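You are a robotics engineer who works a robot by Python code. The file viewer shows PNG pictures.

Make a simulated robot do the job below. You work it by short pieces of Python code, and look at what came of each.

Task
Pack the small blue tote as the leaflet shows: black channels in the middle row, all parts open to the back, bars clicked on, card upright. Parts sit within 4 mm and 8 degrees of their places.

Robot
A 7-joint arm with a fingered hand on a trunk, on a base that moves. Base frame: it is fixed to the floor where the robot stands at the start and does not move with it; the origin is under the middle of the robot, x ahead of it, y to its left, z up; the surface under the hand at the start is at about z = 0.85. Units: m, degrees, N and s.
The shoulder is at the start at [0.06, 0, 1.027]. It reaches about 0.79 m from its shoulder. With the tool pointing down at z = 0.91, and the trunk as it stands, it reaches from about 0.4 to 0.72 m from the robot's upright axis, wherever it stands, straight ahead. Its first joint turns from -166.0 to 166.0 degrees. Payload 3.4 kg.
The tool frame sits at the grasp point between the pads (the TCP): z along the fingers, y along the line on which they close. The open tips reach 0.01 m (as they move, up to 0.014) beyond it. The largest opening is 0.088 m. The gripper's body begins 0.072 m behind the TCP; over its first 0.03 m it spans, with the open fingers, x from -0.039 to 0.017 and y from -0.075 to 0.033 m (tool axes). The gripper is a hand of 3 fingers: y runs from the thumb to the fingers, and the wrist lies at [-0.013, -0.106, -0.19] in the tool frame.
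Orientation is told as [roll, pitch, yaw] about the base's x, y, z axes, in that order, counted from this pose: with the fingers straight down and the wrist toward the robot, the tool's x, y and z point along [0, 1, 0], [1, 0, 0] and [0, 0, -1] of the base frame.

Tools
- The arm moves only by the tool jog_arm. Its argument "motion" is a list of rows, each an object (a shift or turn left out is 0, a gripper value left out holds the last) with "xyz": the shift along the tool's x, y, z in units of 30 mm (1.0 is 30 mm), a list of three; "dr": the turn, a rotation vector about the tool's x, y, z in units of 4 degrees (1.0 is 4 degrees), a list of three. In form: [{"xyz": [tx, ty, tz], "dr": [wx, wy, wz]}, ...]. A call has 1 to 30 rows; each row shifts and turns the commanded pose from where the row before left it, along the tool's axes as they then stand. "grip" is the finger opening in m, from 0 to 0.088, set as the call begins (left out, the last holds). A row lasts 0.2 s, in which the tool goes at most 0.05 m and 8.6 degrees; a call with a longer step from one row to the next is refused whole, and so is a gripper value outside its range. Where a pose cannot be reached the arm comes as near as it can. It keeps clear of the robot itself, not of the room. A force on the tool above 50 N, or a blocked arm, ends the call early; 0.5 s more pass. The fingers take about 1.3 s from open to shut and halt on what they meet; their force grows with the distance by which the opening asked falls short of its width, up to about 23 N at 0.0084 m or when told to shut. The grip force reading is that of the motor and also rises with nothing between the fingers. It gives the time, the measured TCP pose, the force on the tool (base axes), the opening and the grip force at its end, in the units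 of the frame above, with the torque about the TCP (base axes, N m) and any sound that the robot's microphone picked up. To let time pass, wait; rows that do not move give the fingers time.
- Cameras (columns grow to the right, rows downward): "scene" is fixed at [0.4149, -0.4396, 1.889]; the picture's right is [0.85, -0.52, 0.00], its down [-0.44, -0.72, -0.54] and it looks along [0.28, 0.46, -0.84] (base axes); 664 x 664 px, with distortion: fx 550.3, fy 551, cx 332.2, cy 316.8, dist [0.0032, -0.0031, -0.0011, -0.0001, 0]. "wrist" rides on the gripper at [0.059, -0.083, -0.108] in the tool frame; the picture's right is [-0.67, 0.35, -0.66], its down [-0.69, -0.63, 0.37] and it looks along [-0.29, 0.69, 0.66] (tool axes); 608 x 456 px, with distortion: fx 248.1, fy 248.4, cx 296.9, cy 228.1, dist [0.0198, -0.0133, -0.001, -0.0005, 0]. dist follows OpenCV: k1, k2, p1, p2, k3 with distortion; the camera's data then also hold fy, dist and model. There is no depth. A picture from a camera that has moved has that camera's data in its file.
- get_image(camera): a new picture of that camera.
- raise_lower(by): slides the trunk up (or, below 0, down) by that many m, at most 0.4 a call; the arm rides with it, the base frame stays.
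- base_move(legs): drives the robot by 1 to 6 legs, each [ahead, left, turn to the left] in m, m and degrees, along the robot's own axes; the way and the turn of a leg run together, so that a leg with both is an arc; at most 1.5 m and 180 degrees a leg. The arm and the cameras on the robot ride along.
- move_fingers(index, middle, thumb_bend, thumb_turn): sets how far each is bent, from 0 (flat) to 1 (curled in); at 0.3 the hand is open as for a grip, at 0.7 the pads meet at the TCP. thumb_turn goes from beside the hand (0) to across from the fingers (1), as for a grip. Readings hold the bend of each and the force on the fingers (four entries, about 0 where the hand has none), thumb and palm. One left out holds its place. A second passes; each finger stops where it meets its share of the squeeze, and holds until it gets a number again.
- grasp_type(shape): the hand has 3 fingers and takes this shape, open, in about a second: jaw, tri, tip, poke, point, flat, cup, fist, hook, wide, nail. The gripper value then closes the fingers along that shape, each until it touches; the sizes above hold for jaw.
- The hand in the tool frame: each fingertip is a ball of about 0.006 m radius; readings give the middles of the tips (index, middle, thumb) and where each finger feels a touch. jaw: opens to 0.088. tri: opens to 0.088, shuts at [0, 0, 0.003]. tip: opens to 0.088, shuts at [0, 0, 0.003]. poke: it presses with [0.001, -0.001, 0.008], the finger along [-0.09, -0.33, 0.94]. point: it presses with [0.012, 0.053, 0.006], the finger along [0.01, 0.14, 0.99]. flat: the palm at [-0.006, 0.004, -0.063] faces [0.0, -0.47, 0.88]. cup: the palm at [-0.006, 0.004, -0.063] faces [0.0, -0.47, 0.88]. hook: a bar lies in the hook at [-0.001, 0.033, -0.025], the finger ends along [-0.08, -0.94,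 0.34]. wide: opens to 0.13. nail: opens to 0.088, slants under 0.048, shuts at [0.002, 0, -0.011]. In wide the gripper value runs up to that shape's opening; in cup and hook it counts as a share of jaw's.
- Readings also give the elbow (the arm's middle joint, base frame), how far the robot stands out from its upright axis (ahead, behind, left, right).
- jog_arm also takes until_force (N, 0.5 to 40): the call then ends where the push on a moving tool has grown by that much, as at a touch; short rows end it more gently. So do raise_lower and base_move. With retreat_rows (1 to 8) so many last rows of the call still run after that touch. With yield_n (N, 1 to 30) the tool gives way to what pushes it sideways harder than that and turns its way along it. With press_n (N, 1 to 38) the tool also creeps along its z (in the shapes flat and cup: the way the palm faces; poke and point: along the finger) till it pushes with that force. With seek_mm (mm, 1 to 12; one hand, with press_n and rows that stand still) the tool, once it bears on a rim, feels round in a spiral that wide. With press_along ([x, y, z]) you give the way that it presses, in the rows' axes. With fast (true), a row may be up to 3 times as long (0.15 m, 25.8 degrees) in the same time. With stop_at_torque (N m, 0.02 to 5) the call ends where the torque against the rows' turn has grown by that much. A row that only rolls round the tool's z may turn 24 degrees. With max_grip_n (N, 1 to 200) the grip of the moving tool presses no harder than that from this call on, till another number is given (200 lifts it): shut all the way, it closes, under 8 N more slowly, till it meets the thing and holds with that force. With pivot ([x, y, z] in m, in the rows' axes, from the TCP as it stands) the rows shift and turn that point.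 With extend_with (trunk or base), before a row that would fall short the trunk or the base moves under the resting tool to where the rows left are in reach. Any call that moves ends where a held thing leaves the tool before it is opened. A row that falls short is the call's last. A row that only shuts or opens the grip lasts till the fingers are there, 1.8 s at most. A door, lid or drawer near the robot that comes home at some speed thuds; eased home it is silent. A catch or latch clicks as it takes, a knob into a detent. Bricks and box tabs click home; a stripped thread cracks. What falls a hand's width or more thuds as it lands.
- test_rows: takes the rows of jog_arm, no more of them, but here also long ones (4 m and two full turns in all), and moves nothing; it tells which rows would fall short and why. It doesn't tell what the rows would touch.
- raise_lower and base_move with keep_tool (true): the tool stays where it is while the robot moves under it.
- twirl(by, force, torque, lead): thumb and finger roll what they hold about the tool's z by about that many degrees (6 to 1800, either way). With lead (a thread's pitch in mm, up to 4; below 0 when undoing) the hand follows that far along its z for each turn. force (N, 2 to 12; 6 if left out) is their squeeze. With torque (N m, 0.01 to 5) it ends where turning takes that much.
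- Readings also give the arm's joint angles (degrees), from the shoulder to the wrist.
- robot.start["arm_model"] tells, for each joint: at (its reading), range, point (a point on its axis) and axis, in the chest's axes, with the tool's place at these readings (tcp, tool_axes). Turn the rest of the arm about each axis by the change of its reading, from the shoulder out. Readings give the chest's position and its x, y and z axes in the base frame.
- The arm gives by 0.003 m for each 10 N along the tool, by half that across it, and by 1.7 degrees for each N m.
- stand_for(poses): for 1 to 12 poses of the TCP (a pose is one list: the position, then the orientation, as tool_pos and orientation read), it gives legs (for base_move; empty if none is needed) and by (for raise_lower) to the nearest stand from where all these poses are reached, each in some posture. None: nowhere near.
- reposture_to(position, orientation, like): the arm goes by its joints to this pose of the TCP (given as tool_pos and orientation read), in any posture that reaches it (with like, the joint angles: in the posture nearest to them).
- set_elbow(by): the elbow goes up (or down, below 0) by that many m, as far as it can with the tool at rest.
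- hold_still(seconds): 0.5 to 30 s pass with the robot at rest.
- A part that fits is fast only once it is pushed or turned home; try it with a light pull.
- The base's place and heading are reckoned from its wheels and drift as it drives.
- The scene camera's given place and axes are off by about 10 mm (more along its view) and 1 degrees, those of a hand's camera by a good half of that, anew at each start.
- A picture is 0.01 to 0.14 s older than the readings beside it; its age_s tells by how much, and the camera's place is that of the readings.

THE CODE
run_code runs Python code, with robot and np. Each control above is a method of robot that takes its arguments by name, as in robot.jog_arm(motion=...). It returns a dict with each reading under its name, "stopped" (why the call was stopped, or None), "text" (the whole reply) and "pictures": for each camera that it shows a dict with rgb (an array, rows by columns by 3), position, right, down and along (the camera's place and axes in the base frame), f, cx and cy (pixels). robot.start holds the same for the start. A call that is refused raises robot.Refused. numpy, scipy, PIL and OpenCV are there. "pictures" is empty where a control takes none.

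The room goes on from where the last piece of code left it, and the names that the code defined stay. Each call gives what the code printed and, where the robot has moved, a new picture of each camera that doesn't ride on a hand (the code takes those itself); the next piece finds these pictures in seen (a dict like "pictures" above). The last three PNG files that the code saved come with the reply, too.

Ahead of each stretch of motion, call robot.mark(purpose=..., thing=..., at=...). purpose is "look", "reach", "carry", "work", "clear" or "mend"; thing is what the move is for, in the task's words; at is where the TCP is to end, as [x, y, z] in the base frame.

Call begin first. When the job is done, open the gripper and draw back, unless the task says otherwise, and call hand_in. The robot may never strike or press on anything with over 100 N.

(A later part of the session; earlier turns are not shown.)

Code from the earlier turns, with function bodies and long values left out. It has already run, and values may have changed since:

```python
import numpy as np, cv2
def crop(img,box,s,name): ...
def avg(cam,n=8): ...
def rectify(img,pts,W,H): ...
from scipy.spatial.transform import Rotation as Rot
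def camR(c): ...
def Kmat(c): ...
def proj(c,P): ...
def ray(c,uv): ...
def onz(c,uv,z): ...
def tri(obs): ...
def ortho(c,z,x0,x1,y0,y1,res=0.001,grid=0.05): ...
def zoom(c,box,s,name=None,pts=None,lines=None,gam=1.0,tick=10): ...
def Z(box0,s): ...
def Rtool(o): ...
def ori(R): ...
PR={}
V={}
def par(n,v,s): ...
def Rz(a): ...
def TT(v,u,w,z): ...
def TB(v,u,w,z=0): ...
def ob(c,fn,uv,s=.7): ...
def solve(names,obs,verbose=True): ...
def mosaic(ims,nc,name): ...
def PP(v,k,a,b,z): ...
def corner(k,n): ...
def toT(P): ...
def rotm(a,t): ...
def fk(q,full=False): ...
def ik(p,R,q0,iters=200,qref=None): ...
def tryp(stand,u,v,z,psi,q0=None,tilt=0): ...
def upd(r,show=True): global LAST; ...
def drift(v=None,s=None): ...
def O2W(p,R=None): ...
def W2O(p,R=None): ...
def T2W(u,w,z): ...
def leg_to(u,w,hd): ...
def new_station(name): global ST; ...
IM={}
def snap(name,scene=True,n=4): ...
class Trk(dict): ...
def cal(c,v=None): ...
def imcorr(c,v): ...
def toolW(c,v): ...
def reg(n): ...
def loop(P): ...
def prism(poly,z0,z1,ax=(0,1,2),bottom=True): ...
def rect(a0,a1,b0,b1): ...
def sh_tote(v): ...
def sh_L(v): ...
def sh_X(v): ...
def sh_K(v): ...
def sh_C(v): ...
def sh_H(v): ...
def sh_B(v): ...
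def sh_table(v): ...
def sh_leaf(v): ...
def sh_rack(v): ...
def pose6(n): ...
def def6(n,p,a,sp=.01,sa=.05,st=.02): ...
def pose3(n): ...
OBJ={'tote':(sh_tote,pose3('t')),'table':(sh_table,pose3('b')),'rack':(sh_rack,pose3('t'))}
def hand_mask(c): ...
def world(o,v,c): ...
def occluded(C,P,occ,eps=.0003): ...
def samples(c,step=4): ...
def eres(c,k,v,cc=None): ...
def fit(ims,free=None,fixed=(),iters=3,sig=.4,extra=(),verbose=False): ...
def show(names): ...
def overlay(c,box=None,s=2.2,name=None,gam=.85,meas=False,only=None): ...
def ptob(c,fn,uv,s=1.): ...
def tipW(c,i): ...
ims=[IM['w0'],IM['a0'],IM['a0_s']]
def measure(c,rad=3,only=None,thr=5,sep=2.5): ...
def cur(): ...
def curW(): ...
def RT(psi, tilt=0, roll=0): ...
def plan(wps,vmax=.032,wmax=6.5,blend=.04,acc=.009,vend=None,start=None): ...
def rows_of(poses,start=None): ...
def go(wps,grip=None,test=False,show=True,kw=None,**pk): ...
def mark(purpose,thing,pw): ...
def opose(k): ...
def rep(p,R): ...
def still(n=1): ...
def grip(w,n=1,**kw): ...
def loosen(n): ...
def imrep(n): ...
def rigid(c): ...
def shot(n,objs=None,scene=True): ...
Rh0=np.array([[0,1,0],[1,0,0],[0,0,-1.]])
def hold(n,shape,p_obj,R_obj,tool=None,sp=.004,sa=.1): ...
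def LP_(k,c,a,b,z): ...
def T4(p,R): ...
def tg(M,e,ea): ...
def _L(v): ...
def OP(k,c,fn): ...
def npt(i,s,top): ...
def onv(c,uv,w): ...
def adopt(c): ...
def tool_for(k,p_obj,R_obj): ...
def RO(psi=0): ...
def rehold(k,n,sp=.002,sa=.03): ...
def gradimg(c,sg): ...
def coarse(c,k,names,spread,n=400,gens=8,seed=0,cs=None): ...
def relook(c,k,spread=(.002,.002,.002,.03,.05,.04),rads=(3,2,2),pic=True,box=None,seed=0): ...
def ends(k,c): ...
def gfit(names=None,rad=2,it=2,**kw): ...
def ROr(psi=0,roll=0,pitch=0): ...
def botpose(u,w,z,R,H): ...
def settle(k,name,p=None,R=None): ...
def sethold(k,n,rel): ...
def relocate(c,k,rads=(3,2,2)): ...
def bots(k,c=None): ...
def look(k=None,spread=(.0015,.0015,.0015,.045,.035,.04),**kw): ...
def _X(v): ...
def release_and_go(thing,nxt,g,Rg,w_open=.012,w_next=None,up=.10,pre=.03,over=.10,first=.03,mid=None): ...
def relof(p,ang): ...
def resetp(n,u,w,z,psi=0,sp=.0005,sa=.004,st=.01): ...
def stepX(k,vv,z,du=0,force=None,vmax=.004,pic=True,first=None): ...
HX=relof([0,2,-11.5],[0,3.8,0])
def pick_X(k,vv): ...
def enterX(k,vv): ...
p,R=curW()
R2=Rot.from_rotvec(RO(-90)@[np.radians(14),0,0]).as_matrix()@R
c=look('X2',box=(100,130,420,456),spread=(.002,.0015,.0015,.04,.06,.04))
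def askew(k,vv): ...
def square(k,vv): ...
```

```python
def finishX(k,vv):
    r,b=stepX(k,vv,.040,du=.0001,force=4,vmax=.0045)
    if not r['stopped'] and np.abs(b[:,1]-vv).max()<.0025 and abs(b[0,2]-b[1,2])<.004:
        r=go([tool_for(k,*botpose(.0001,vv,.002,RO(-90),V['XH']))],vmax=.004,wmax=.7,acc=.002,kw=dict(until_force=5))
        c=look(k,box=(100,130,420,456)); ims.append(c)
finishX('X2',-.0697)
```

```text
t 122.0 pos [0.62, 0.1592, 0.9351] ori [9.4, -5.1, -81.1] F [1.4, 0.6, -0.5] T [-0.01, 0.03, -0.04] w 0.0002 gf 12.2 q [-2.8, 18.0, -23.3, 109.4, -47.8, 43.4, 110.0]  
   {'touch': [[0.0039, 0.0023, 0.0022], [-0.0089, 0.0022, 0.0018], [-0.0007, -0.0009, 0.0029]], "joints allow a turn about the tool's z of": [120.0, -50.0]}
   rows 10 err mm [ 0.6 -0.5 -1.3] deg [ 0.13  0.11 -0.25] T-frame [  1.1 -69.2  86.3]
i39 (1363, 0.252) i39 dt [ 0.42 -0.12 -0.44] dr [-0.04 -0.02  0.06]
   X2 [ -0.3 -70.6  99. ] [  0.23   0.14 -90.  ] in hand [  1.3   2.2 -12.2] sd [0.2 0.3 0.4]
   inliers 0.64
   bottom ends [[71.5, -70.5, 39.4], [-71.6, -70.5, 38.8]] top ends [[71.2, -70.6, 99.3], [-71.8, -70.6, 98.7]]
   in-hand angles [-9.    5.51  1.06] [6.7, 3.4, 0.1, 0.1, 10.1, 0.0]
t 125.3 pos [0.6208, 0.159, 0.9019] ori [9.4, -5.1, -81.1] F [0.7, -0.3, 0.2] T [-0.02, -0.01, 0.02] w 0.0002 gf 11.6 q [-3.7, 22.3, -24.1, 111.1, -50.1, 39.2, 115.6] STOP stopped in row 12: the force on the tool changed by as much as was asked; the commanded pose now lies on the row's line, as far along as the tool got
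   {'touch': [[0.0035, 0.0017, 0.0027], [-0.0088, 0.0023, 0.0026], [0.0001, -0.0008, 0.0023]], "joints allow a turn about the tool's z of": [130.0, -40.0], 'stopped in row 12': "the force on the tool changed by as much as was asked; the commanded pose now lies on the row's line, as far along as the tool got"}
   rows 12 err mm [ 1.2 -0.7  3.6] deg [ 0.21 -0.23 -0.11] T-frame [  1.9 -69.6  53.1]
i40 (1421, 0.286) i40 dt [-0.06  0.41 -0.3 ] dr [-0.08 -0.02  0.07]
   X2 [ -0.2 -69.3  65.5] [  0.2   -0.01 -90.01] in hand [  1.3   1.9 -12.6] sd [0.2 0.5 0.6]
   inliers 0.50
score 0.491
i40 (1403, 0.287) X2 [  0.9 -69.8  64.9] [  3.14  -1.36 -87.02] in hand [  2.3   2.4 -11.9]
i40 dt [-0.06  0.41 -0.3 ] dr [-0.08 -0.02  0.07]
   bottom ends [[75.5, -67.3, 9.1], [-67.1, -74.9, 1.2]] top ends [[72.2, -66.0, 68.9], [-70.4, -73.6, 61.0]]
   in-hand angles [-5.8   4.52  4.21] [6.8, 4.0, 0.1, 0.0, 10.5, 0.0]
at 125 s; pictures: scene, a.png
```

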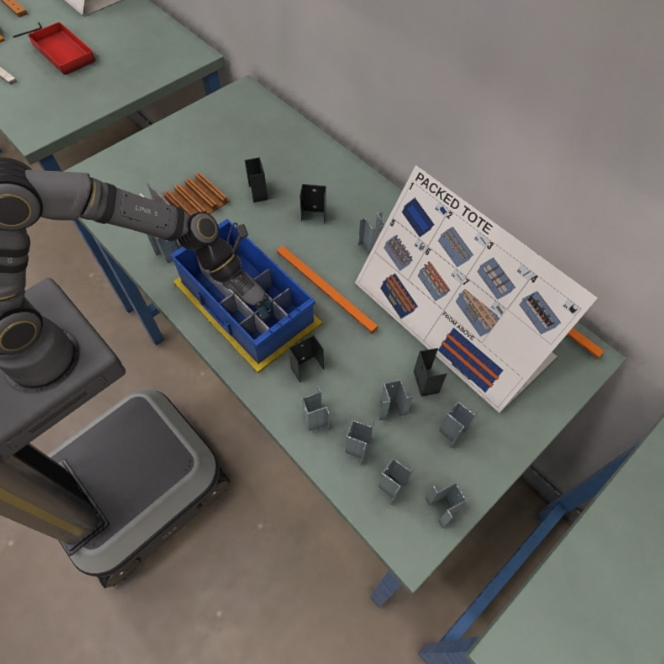

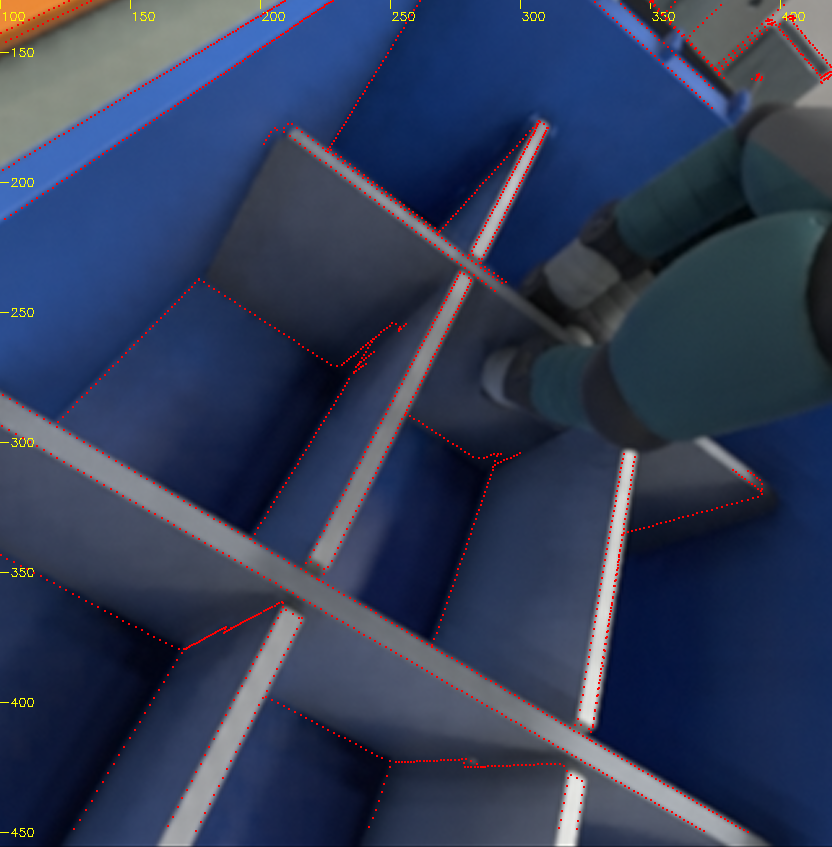

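```python
settle('X2','X2p',T2W(0,-.070,.065),RO(-90)); ims.remove(IM['i40']) if False else None
ims[:]=[c for c in ims if c['nm']!='i40']
po,Ro=opose('X3'); g=po+Ro@[0.0003,0,-.011]
r=release_and_go('cross divider','cross divider',g,RT(0),w_open=.012,up=.085,over=.09)
c=look(pic=False); relocate(c,'X3'); overlay(c,(0,130,420,456),2,name='b.png')
def pick_X(k,vv):
    po,Ro=opose(k); g=po+Ro@[0.0,0,-.011]
    go([(g,RT(0))],vmax=.012,acc=.005)
    grip(0,max_grip_n=12)
    sethold(k,'h'+k,HX)
    p,R=curW(); pa,Ra=tool_for(k,*botpose(0,vv,.110,RO(-65),V['XH']))
    mark('carry','cross divider',T2W(0,vv,.053))
    go([(p+[0,0,.04],R)],vmax=.012,acc=.005,vend=.012,show=False)
    wp=[(p+[0,0,.135],RT(-8)),(pa+[0,0,.03],Ra),(pa,Ra)]
    go(wp,blend=.05,acc=.007)
    c=look(k,box=(100,130,420,456)); ims.append(c); return c
e=np.linalg.norm(toT(opose('X3')[0])[0,:2]-[.017,.3307])
if e<.003: c=pick_X('X3',.0685)
```

```text
t 126.8 pos [0.6207, 0.159, 0.9016] ori [9.3, -5.1, -81.1] F [-0.2, -0.3, 0.2] T [0.0, -0.05, 0.03] w 0.0115 gf 0.1 q [-3.7, 22.3, -24.1, 111.1, -50.2, 39.2, 115.7]  
   {'mean force': [0.13, -0.15, 0.35], "joints allow a turn about the tool's z of": [130.0, -40.0]}
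   tips [[0.0053, 0.0123, 0.0034], [-0.0081, 0.0121, 0.0028], [-0.0006, -0.0131, 0.0031]] [0.0, 0.0, 0.0, 0.0, 0.1, 0.1]
t 132.9 pos [0.5581, 0.5556, 0.9298] ori [-0.5, 0.1, 10.9] F [0.1, -0.6, 0.4] T [-0.02, 0.02, 0.0] w 0.0118 gf 0.1 q [-27.6, 9.7, -1.9, 116.9, -39.6, 24.9, 58.5]  
   {"joints allow a turn about the tool's z of": [140.0, -10.0]}
   rows 22 err mm [-1.8  0.6 -2. ] deg [-0.51  0.   -0.05] T-frame [ 15.6 331.7  81. ]
i41 (414, 0.264) i41 dt [0.4  0.01 0.49] dr [-0.03  0.01 -0.07]
(417, 0.231) X3 [ 17.  330.7  63.8] [-0.1   0.23  0.01] tool [ 15.5 330.9  80.8] [-179.81    0.59   90.01]
t 134.2 pos [0.56, 0.5559, 0.9014] ori [0.1, 0.1, 11.0] F [-0.1, 0.2, -0.3] T [0.0, 0.0, 0.01] w 0.0118 gf 0.1 q [-29.3, 13.3, -4.4, 118.5, -45.5, 20.0, 65.6]  
   {"joints allow a turn about the tool's z of": [150.0, -10.0]}
   rows 5 err mm [ 0.4  1.1 -0.2] deg [0.08 0.12 0.05] T-frame [ 17.6 331.7  52.6]
t 135.4 pos [0.5601, 0.5557, 0.9013] ori [0.1, 0.1, 10.9] F [0.4, -0.5, 0.9] T [0.01, -0.02, -0.06] w 0.0 gf 12.2 q [-29.3, 13.3, -4.4, 118.5, -45.6, 20.0, 65.7]  
   {'mean force': [-0.02, 0.12, 0.07], 'touch': [[0.0047, -0.0007, 0.0044], [-0.01, -0.001, 0.0027], [0.0, -0.0046, 0.0014]], "joints allow a turn about the tool's z of": [150.0, -10.0]}
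   tips [[0.0045, 0.0021, 0.0029], [-0.0101, 0.0039, 0.0021], [-0.0006, -0.0071, 0.002]] [11.1, 1.7, 0.1, 0.1, 12.6, 0.0]
t 140.9 pos [0.5898, 0.2959, 1.006] ori [0.2, -3.8, -54.2] F [-0.2, 0.1, 0.2] T [-0.04, 0.01, 0.01] w 0.0 gf 12.0 q [-11.4, 1.2, -11.1, 113.2, -45.5, 56.2, 89.3]  
   {'touch': [[0.0056, -0.0008, 0.0048], [-0.0092, 0.001, 0.0013], [0.0015, -0.0025, 0.0032]], "joints allow a turn about the tool's z of": [110.0, -50.0]}
   rows 18 err mm [-2.2  0.7 -1.1] deg [ 0.12 -0.16 -0.13] T-frame [ -2.6  70.7 157.2]
i42 (1182, 0.193) i42 dt [0.38 0.24 0.81] dr [-0.11  0.06  0.05]
   X3 [ -1.7  71.1 170.6] [  0.3    0.32 -64.12] in hand [  1.4   1.  -12.4] sd [0.1 0.2 0.2]
   inliers 0.81
   bottom ends [[62.8, 102.7, 111.1], [-65.9, 40.3, 110.3]] top ends [[62.6, 102.3, 171.0], [-66.1, 39.9, 170.2]]
   in-hand angles [0.28 4.15 0.92] [7.8, 4.1, 0.0, 0.1, 11.8, 0.1]
at 141 s; pictures: scene, b.png, a.png
```

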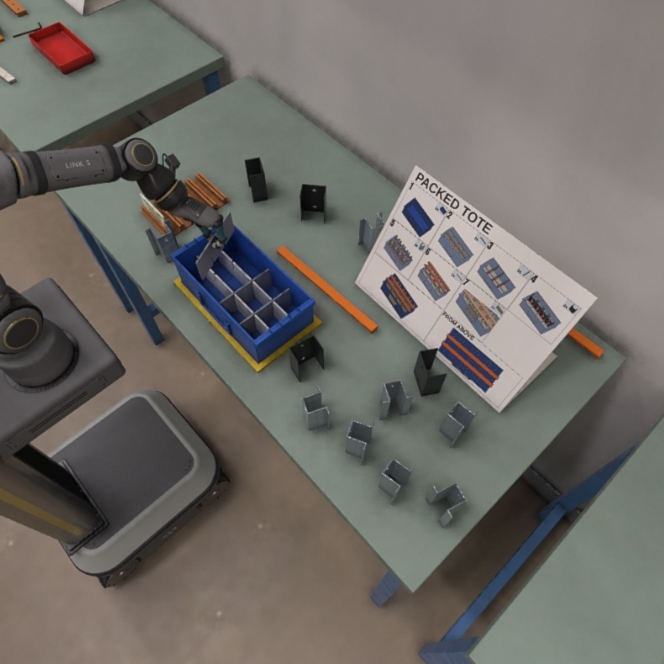

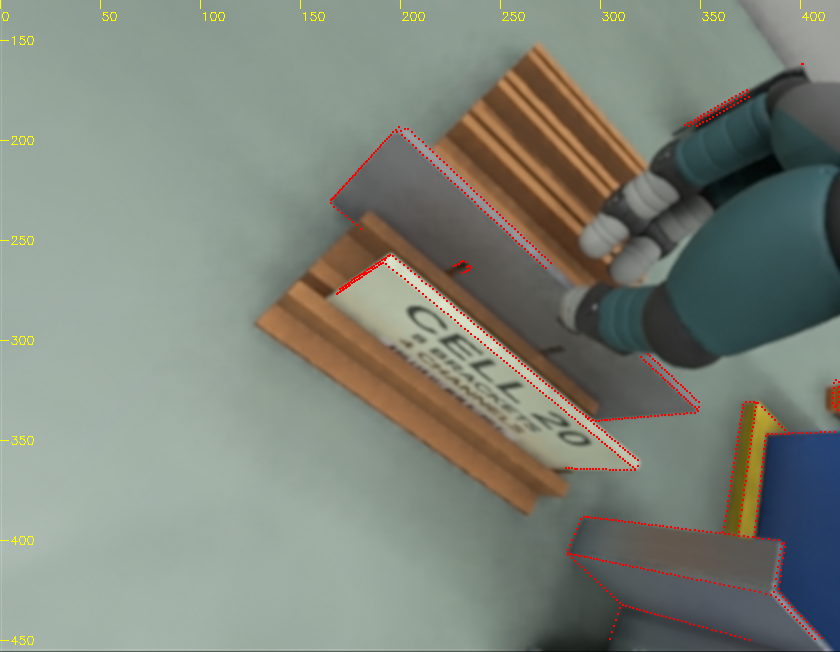

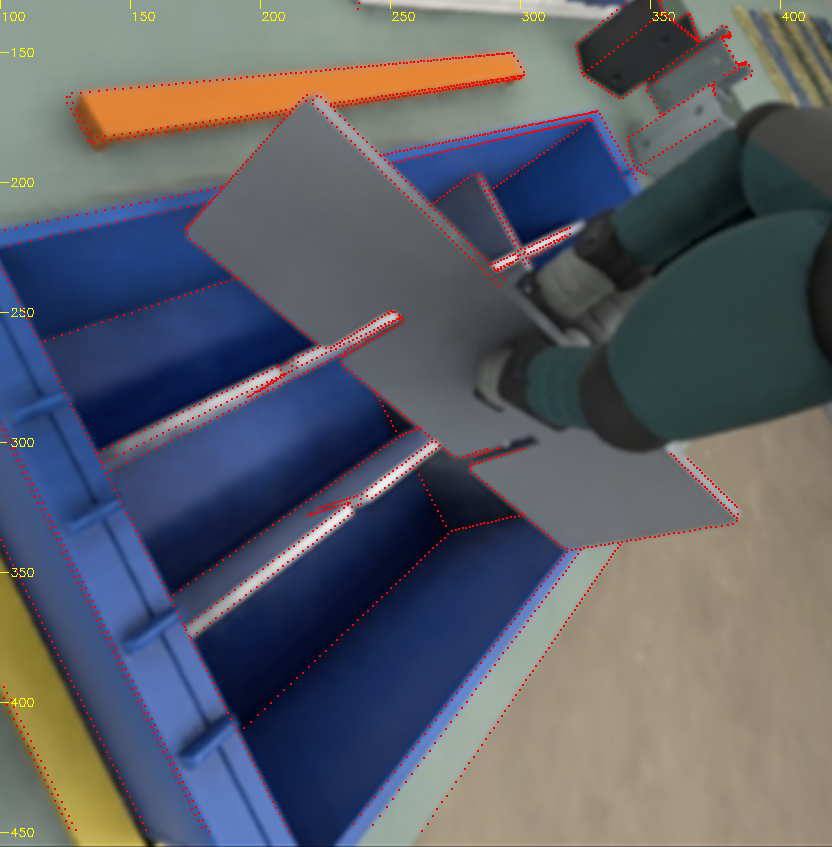

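```python
H=V['XH']; vv=.0685
wp=[tool_for('X3',*botpose(0,vv,z,RO(a),H)) for z,a in ((.090,-65),(.077,-84),(.071,-90))]
r=go(wp,vmax=.005,wmax=3,acc=.002,blend=.003,kw=dict(until_force=4))
c=look('X3',box=(100,130,420,456)); b=bots('X3',c)
if not r['stopped'] and np.abs(b[:,1]-vv).max()<.005 and abs(b[0,2]-b[1,2])<.004:
    r,b=stepX('X3',vv,.040,du=.0001,force=4,vmax=.0045)
    if not r['stopped'] and np.abs(b[:,1]-vv).max()<.0025 and abs(b[0,2]-b[1,2])<.004:
        r=go([tool_for('X3',*botpose(.0001,vv,.002,RO(-90),V['XH']))],vmax=.004,wmax=.7,acc=.002,kw=dict(until_force=5))
        c=look('X3',box=(100,130,420,456),search=False)
```

```text
t 144.3 pos [0.5934, 0.2922, 0.966] ori [-0.1, -4.3, -80.0] F [-0.1, 0.1, -0.1] T [-0.01, -0.01, 0.0] w 0.0 gf 11.5 q [-12.7, 15.6, -11.8, 103.7, -41.0, 69.4, 110.9]  
   {'touch': [[0.0053, 0.0001, 0.0038], [-0.0092, 0.001, 0.0022], [0.001, -0.003, 0.0029]], "joints allow a turn about the tool's z of": [100.0, -60.0]}
   rows 15 err mm [ 2.2 -1.8 -1.3] deg [-0.12 -0.13 -0.03] T-frame [  0.3  66.4 117.2]
i43 (1443, 0.234) i43 dt [ 0.18  0.48 -0.05] dr [ 0.03 -0.06 -0.01]
   X3 [  0.7  66.9 130.5] [  0.33   0.01 -90.01] in hand [  1.4   0.8 -12.6] sd [0.1 0.2 0.2]
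   inliers 0.87
   bottom ends [[72.6, 66.9, 71.0], [-70.5, 66.9, 70.2]] top ends [[72.2, 66.8, 130.9], [-70.8, 66.9, 130.0]]
   in-hand angles [0.39 4.23 0.95] [7.9, 3.9, 0.0, 0.0, 12.0, 0.1]
t 147.1 pos [0.5911, 0.2947, 0.937] ori [-0.2, -4.0, -79.9] F [0.7, 0.3, 0.0] T [0.04, -0.01, 0.04] w 0.0 gf 12.1 q [-12.8, 18.5, -11.7, 105.7, -41.3, 65.8, 113.9]  
   {'touch': [[0.0032, 0.0004, 0.0035], [-0.0089, -0.0007, 0.0022], [0.0003, -0.0028, 0.0031]], "joints allow a turn about the tool's z of": [110.0, -60.0]}
   rows 10 err mm [-0.3  0.8  0.9] deg [ 0.25 -0.08  0.09] T-frame [-1.5 69.3 88.2]
i44 (1389, 0.452) i44 dt [ 0.29  0.36 -0.26] dr [-0.01  0.08 -0.02]
   X3 [ 1.2 68.6 99.8] [  0.75   2.29 -91.07] in hand [  1.9   1.5 -12.5] sd [0.2 0.4 0.5]
   inliers 0.20
score 0.595
i44 (1435, 0.395) X3 [ 1.1 68.4 99.9] [  0.92   2.58 -94.01] in hand [  1.7   1.7 -12.5]
i44 dt [ 0.32  0.41 -0.19] dr [ 0.01  0.07 -0.03]
   bottom ends [[73.5, 66.0, 41.2], [-69.1, 76.1, 38.9]] top ends [[72.4, 63.4, 101.0], [-70.3, 73.4, 98.7]]
   in-hand angles [ 1.03  6.53 -3.06] [7.4, 4.0, 0.0, 0.0, 12.4, 0.0]
at 147 s; pictures: scene, a.png
```

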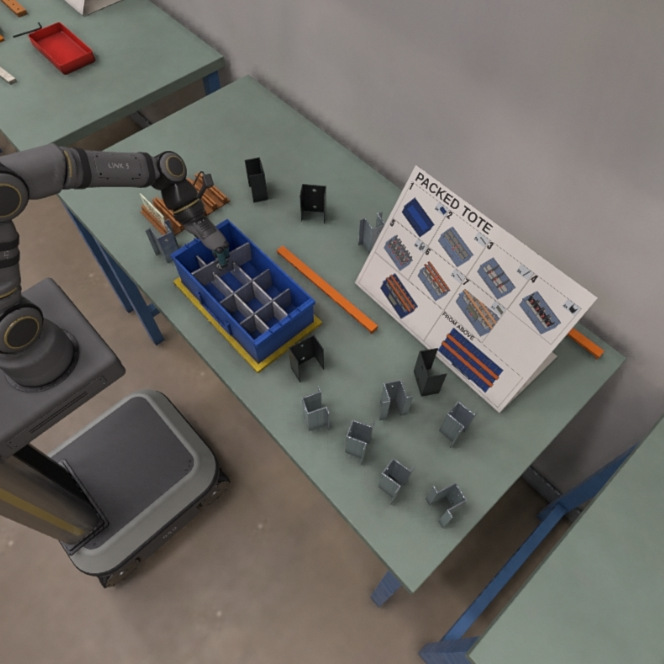

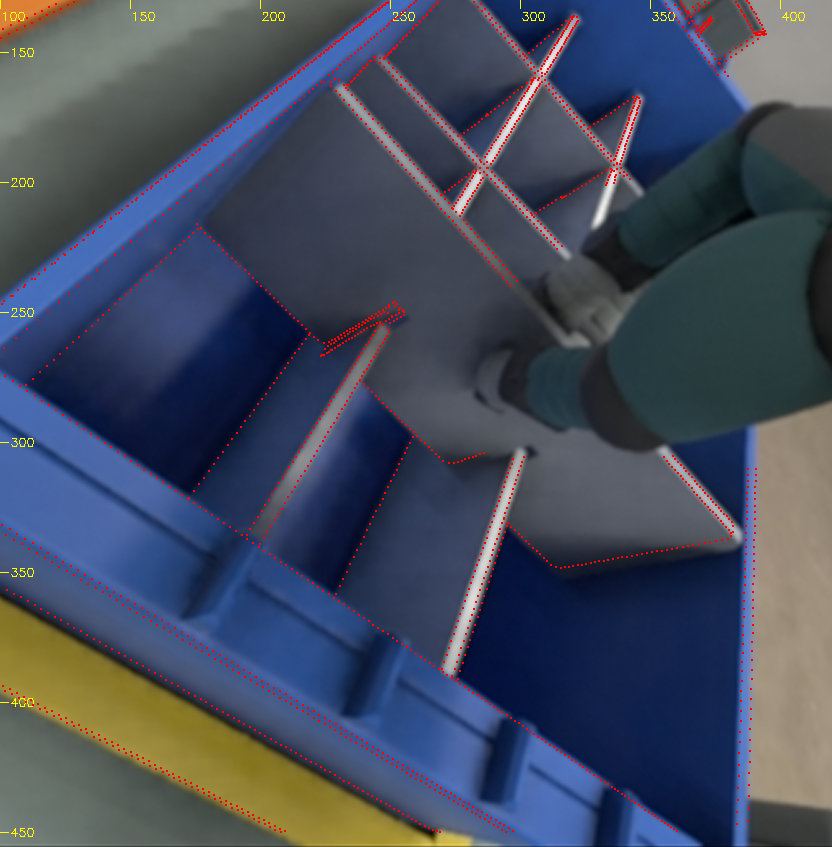

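```python
c=IM['i44']
zoom(cal(c),(160,150,400,370),5.5,'a.png',gam=.6)
mosaic([zoom(cal(IM['i44_s']),(180,230,270,310),8,gam=.7),overlay(IM['i44_s'],(180,230,270,310),8,gam=.7)],2,'b.png')
```

```text
at 147 s; pictures: a.png, b.png
```

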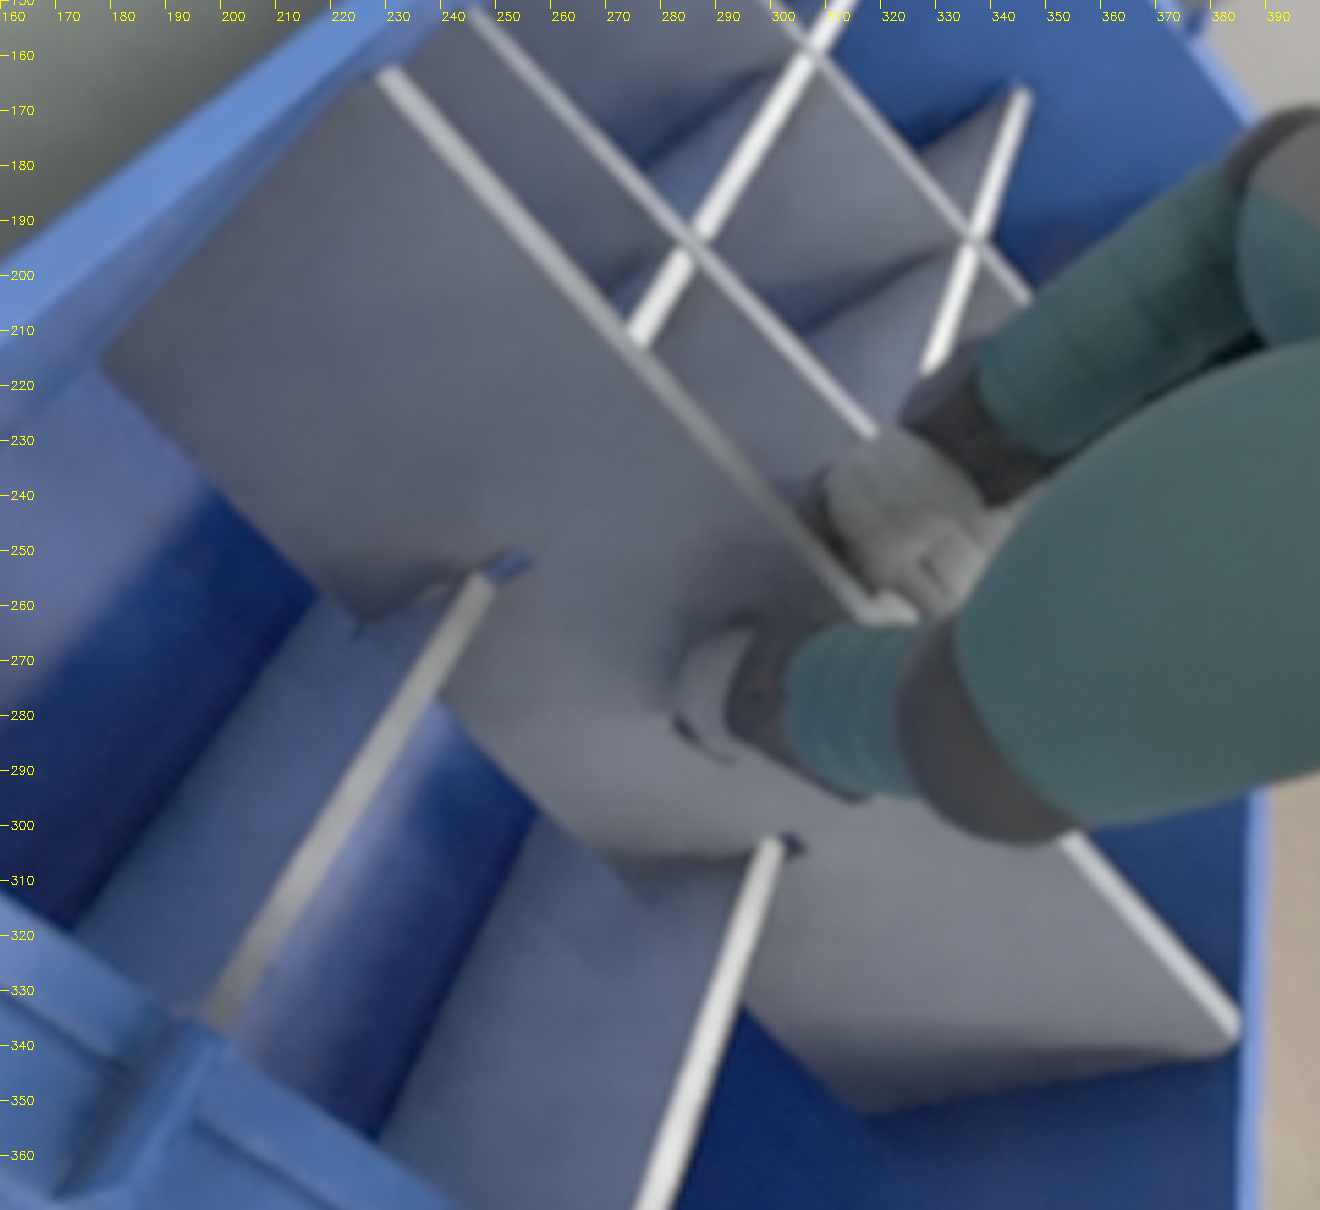

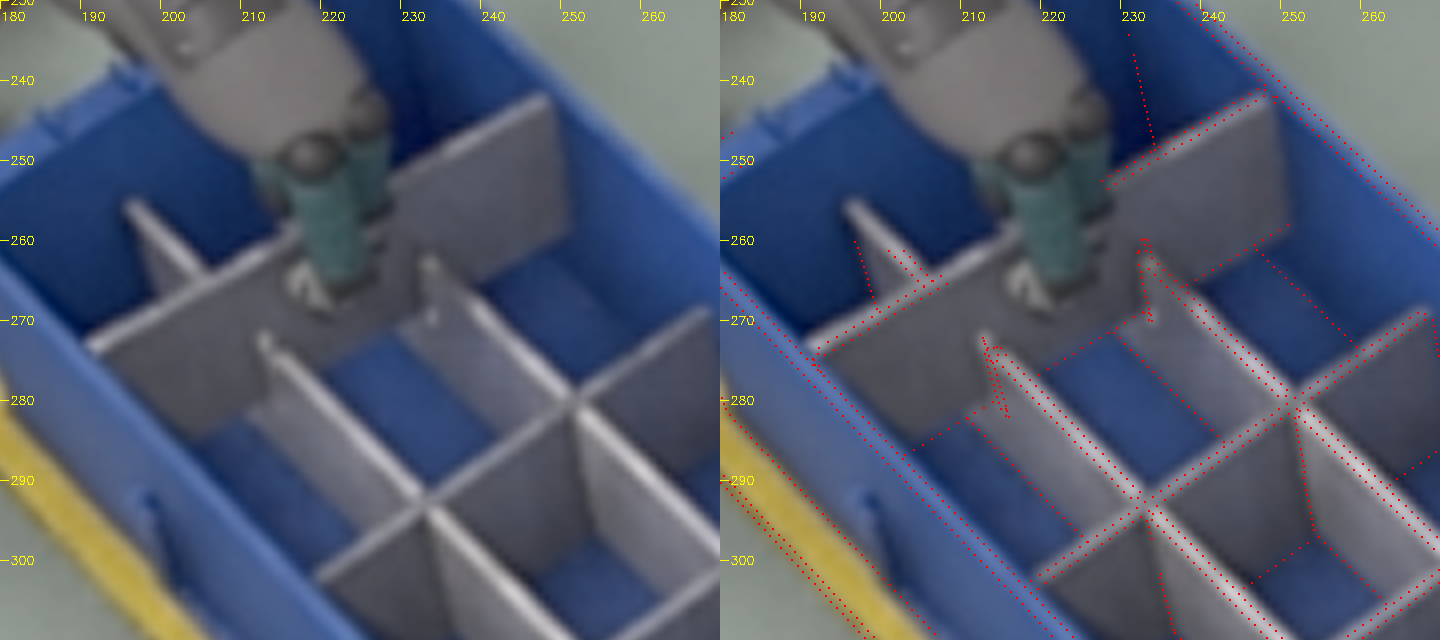

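```python
def ptfit(c,k,pts_,edge=True):
    n=c['nm']; ini=[ptob(c,OP(k,c,(lambda q:lambda v:q)(q)),uv,.7) for q,uv in pts_]
    fr=lambda m:m.startswith('h'+n+'_')
    for m in V:
        if fr(m): PR[m]=(V[m],PR[m][1]*3)
    fit([],free=fr,extra=ini,iters=6); print([f(V).round(1) for f in ini]); ends(k,c) if k[0] in 'LXK' else 0
    if edge:
        for i in range(2): measure(c,1.5); measure(IM[n+'_s'],1.5,only=[k]); o=fit([c,IM[n+'_s']],free=lambda m:fr(m) or m.startswith(n+'.'),extra=ini)
    adopt(c); print(k,*rep(*OBJ[k][1](V,c)))
L,H,T,P,N,D,C=[V[k] for k in ('XL','XH','LT','XP','LN','XD','LC')]
ptfit(c,'X3',[((-T/2,L/2-C,0),(228.7,164)),((-T/2,L/2,-H+C),(178.2,216.4)),((-T/2,-L/2+C/2,-H+C/2),(317.8,352.7)),((-T/2,-L/2,-C),(384,340.9)),((-T/2,P+N/2,-H+D),(253.6,250)),((-T/2,P-N/2,-H+D),(256.4,252.4)),((-T/2,-P+N/2,-H+D),(304,301.8)),((-T/2,-P-N/2,-H+D),(306.7,304.2))])
ends('X3',c); overlay(c,(160,150,400,370),4.5,'a.png',gam=.6)
```

```text
[array([-1. ,  1.1]), array([-0.2, -0.4]), array([-1.7,  0.7]), array([-0.1, -0.3]), array([-0.4, -2.6]), array([1.7, 0.3]), array([ 0.3, -1. ]), array([1.7, 1.1])]
   bottom ends [[70.3, 64.0, 38.3], [-71.9, 78.9, 40.7]] top ends [[71.0, 60.7, 98.1], [-71.2, 75.6, 100.5]]
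X3 [-0.  68.5 99.9] [ -0.42   3.01 -95.58]
   bottom ends [[71.0, 64.7, 39.5], [-71.3, 78.6, 40.6]] top ends [[71.1, 61.6, 99.4], [-71.2, 75.4, 100.4]]
at 147 s; pictures: a.png
```

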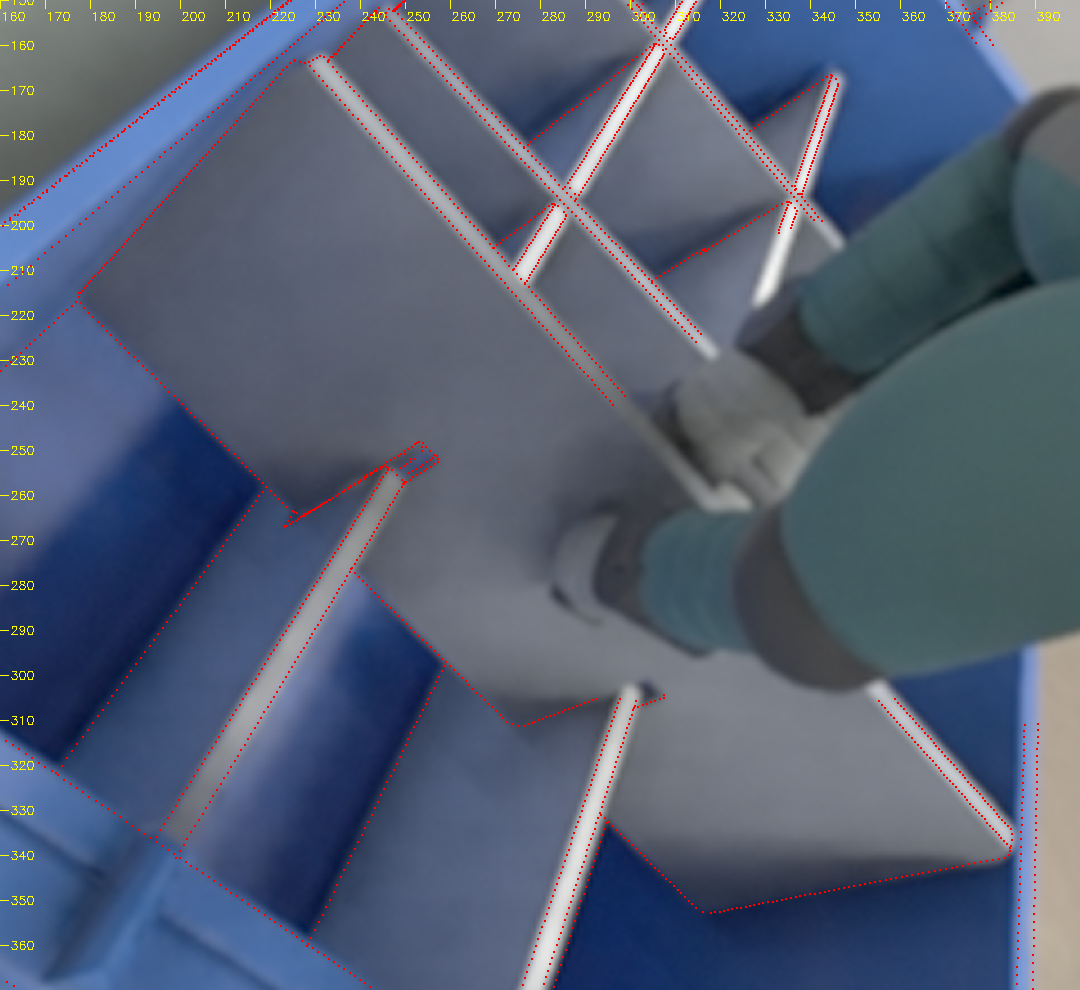

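```python
r=go([tool_for('X3',*botpose(.0001,.0685,.0395,RO(-90),V['XH']))],vmax=.003,wmax=1.2,acc=.002,kw=dict(until_force=4))
c=look('X3',search=False,pic=False); ends('X3',c)
mosaic([zoom(cal(c),(160,150,400,370),3.5,gam=.6),overlay(c,(160,150,400,370),3.5,gam=.6)],2,'a.png')
```

```text
t 149.1 pos [0.5927, 0.2918, 0.9363] ori [-0.4, -6.9, -74.5] F [-0.2, 0.2, 0.6] T [0.01, 0.01, 0.0] w 0.0 gf 12.2 q [-14.2, 17.2, -11.9, 109.2, -46.8, 63.0, 114.4]  
   {'touch': [[0.007, 0.0002, 0.003], [-0.0107, 0.001, 0.0019], [0.0009, -0.0035, 0.0037]], "joints allow a turn about the tool's z of": [120.0, -60.0]}
   rows 7 err mm [ 0.5 -2.4  0.7] deg [-0.01  0.3  -0.1 ] T-frame [-0.5 66.2 87.5]
i45 (1138, 0.553) i45 dt [-0.02  0.5   0.44] dr [0.04 0.04 0.04]
   X3 [-0.7 64.5 98.1] [ -2.47   0.8  -89.3 ] in hand [ 0.3  4.  -9.9] sd [0.3 0.7 0.7]
   in-hand angles [-2.52  7.72 -3.87] [6.0, 5.2, 0.1, 0.1, 11.4, 0.1]
   bottom ends [[68.2, 66.2, 35.2], [-74.7, 64.4, 41.3]] top ends [[70.8, 65.4, 95.0], [-72.1, 63.6, 101.1]]
at 149 s; pictures: scene, a.png
```

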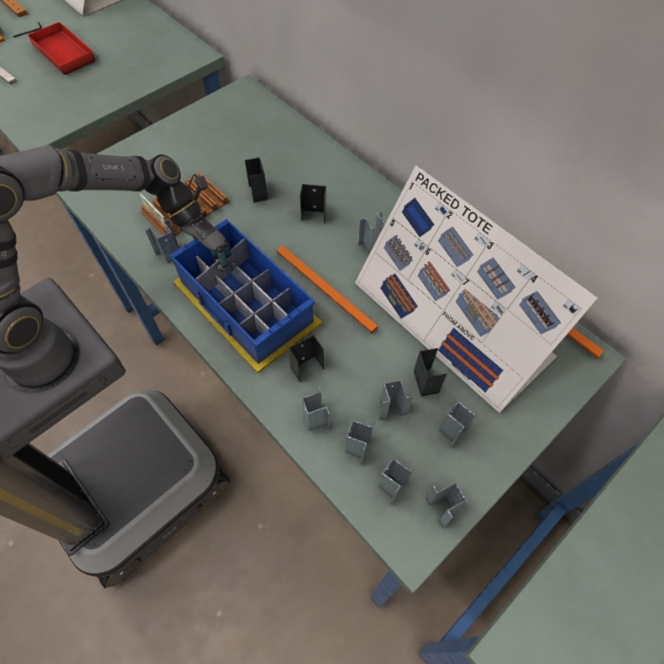

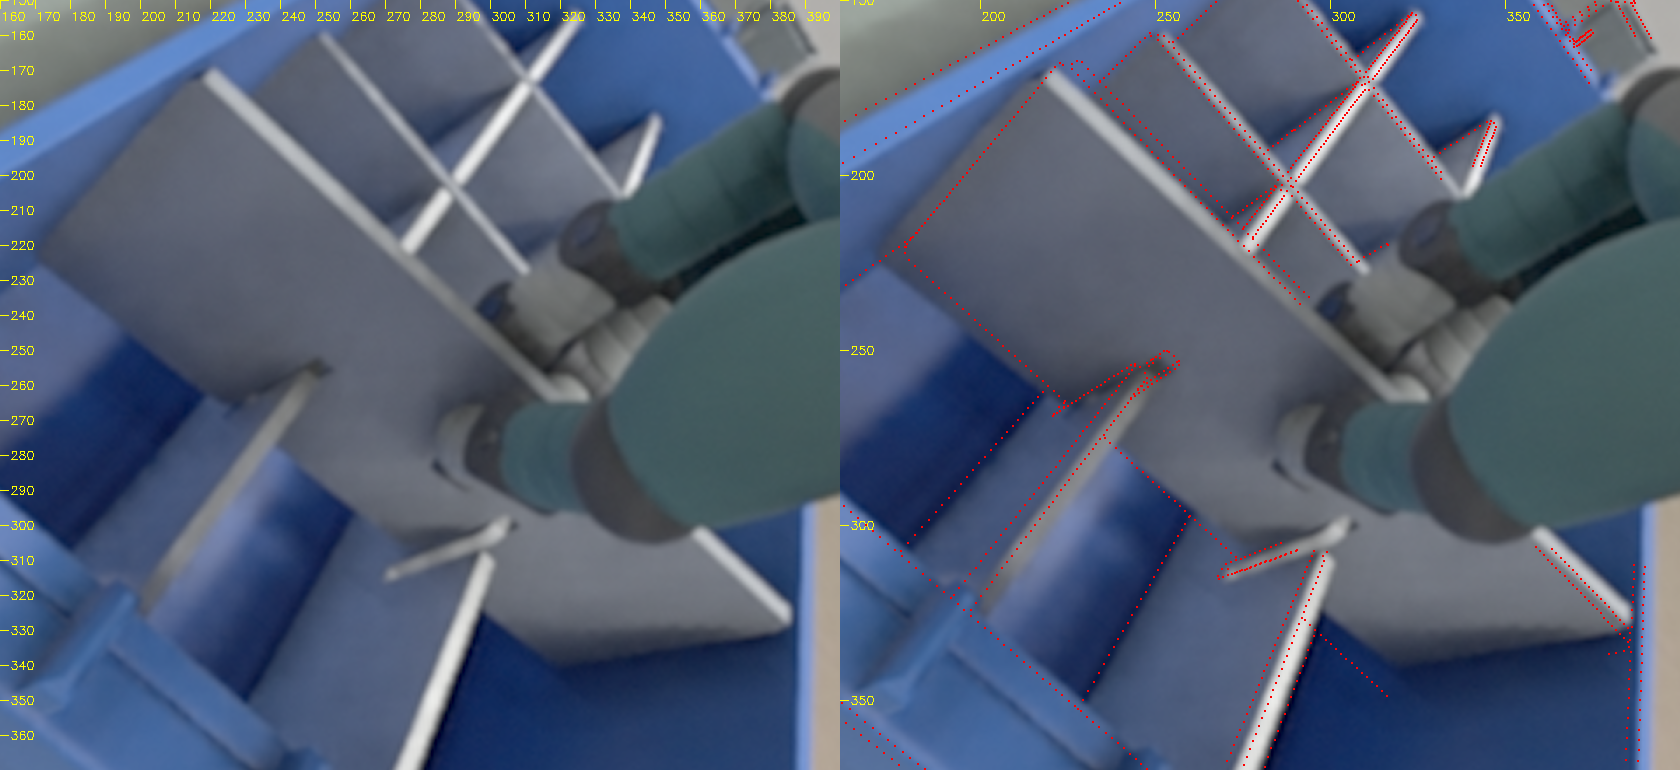

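```python
def reloc(c,skip,rads=(5,4,3,2)):
    n=c['nm']
    for rad in rads:
        measure(c,rad)
        for k in skip: c['M'].pop(k,None)
        o=fit([c],free=lambda m:m.startswith(n+'.'))
    print(o,end=' '); imrep(n)
c=IM['i45']
ptfit(c,'X3',[((-T/2,L/2-C,0),(218.6,172.9)),((-T/2,L/2,-H+C),(170.9,222)),((-T/2,-L/2+C/2,-H+C/2),(321.4,340.9)),((-T/2,-L/2,-C),(384.3,328.9)),((-T/2,P+N/2,-H+D),(250.9,252.3)),((-T/2,P-N/2,-H+D),(254.9,255.7)),((-T/2,-P+N/2,-H+D),(305.1,297.1)),((-T/2,-P-N/2,-H+D),(308,300.3))])
reloc(c,['X3']); ends('X3',c); print(rep(*OBJ['X3'][1](V,c)))
a,B=c['objs']['X3'][1].rel(V); print(a,Rot.from_matrix(Rh0.T@B).as_euler('xyz',degrees=True).round(2))
overlay(c,name='a.png',gam=.7)
overlay(IM['i45_s'],(160,210,330,380),7,'b.png',gam=.7)
```

```text
[array([-1., -0.]), array([0.1, 1.4]), array([-2.4,  0.2]), array([-0.5,  0.3]), array([ 0.3, -1.5]), array([ 1.2, -0.7]), array([0.2, 0.1]), array([1.6, 0.3])]
   bottom ends [[69.6, 72.5, 37.6], [-72.6, 56.9, 40.8]] top ends [[70.7, 74.7, 97.5], [-71.4, 59.1, 100.7]]
X3 [-0.5 67.2 99.5] [ -0.97  -1.9  -83.36]
(1137, 0.446) i45 dt [ 1.03  0.63 -0.35] dr [-0.03  0.1  -0.09]
   bottom ends [[70.8, 73.0, 37.5], [-71.3, 56.9, 40.2]] top ends [[71.7, 75.1, 97.4], [-70.4, 59.0, 100.0]]
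(array([ 0.6, 67.1, 98.7]), array([ -1.05,  -1.95, -83.5 ]))
[ 0.0007  0.0015 -0.0117] [-0.31  4.99  2.08]
at 149 s; pictures: a.png, b.png
```

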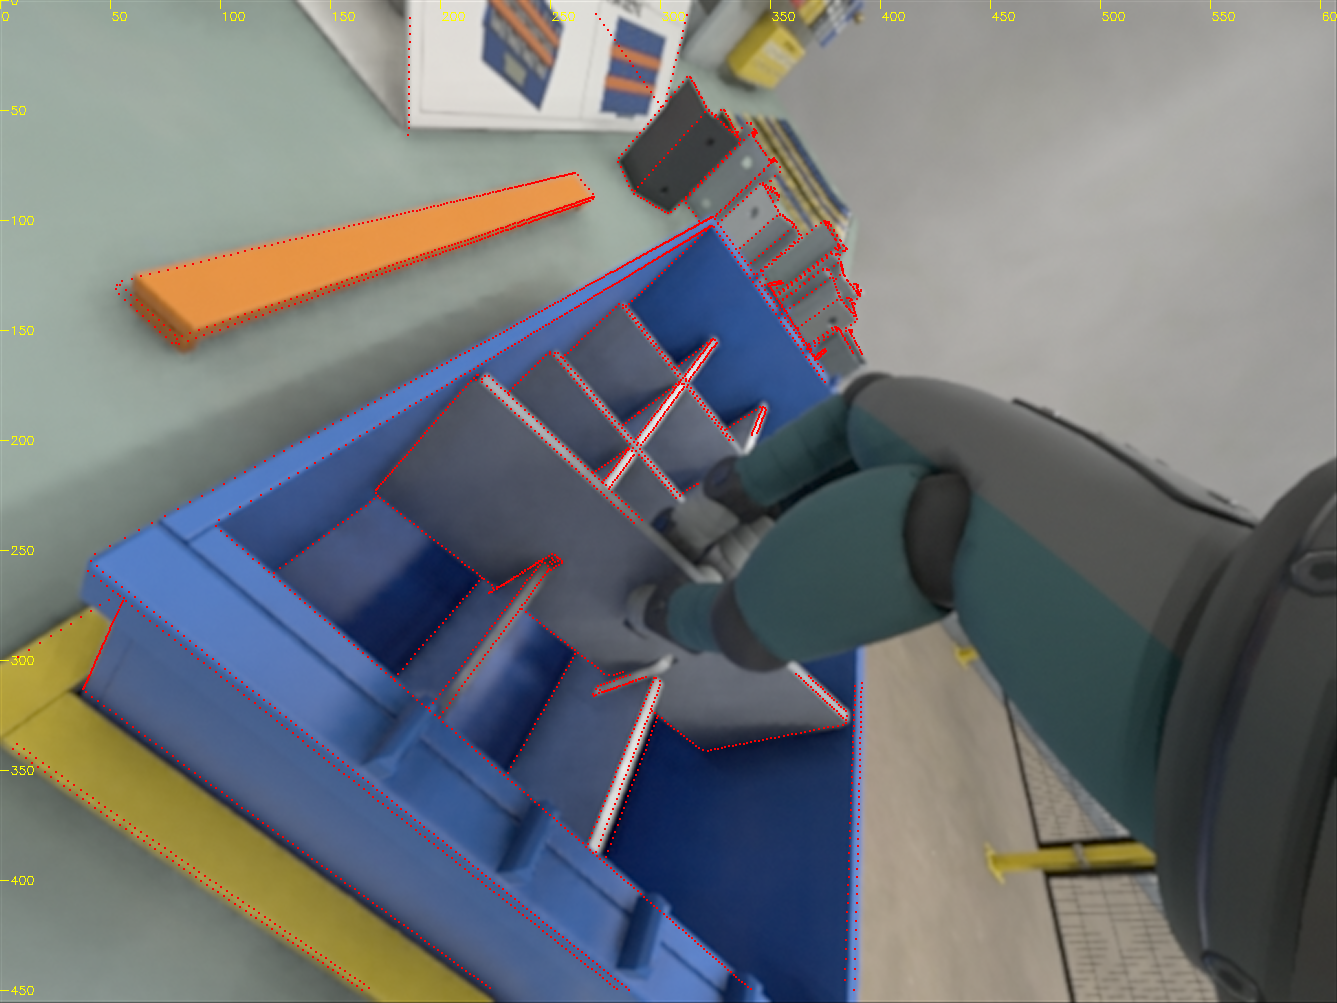

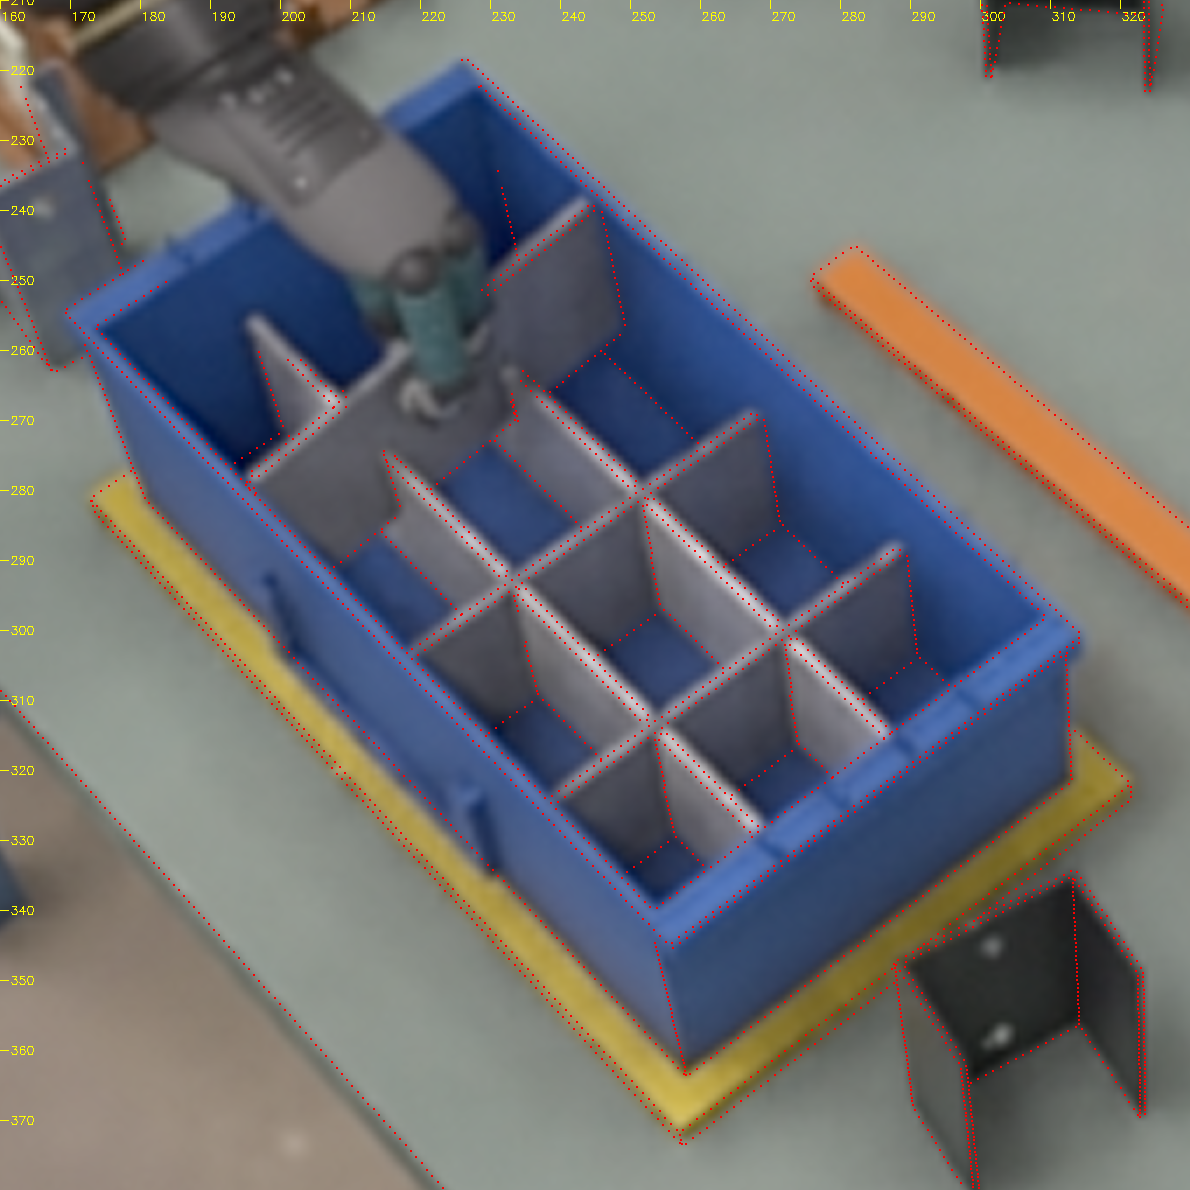

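```python
adopt(IM['i45'])
sethold('X3','tmp',relof([1.0,1.4,-12.2],[0.0,5.0,0.7]))
r=go([tool_for('X3',*botpose(.0001,.0685,.039,RO(-90),V['XH']))],vmax=.002,wmax=1.0,acc=.001,kw=dict(until_force=4))
c=look('X3',search=False,pic=False,rads=(4,3,2,2)); ends('X3',c)
mosaic([zoom(cal(c),(160,150,400,370),3.5,gam=.6),overlay(c,(160,150,400,370),3.5,gam=.6)],2,'a.png')
```

```text
t 151.1 pos [0.5916, 0.2956, 0.9348] ori [0.1, -5.4, -79.4] F [0.6, -0.3, -0.2] T [-0.01, 0.02, 0.0] w 0.0 gf 12.4 q [-13.6, 18.4, -11.9, 106.9, -43.1, 65.3, 115.7]  
   {'touch': [[0.0061, -0.0001, 0.0048], [-0.0097, 0.001, 0.0019], [-0.0006, -0.0033, 0.0028]], "joints allow a turn about the tool's z of": [110.0, -60.0]}
   rows 8 err mm [-0.2  1.2 -0.6] deg [-0.39 -0.11  0.36] T-frame [-0.8 70.1 86. ]
i46 (1344, 0.444) i46 dt [ 0.89 -0.37 -0.31] dr [-0.16  0.11 -0.12]
   X3 [ 0.1 68.7 98. ] [  0.89  -0.42 -88.5 ] in hand [  0.5   1.5 -12.6] sd [0.9 0.5 0.5]
   in-hand angles [1.07 5.01 1.96] [7.1, 4.6, 0.0, 0.0, 11.9, 0.1]
   bottom ends [[72.5, 70.1, 39.2], [-70.5, 66.4, 37.0]] top ends [[71.6, 70.5, 99.1], [-71.4, 66.8, 96.9]]
at 151 s; pictures: scene, a.png
```

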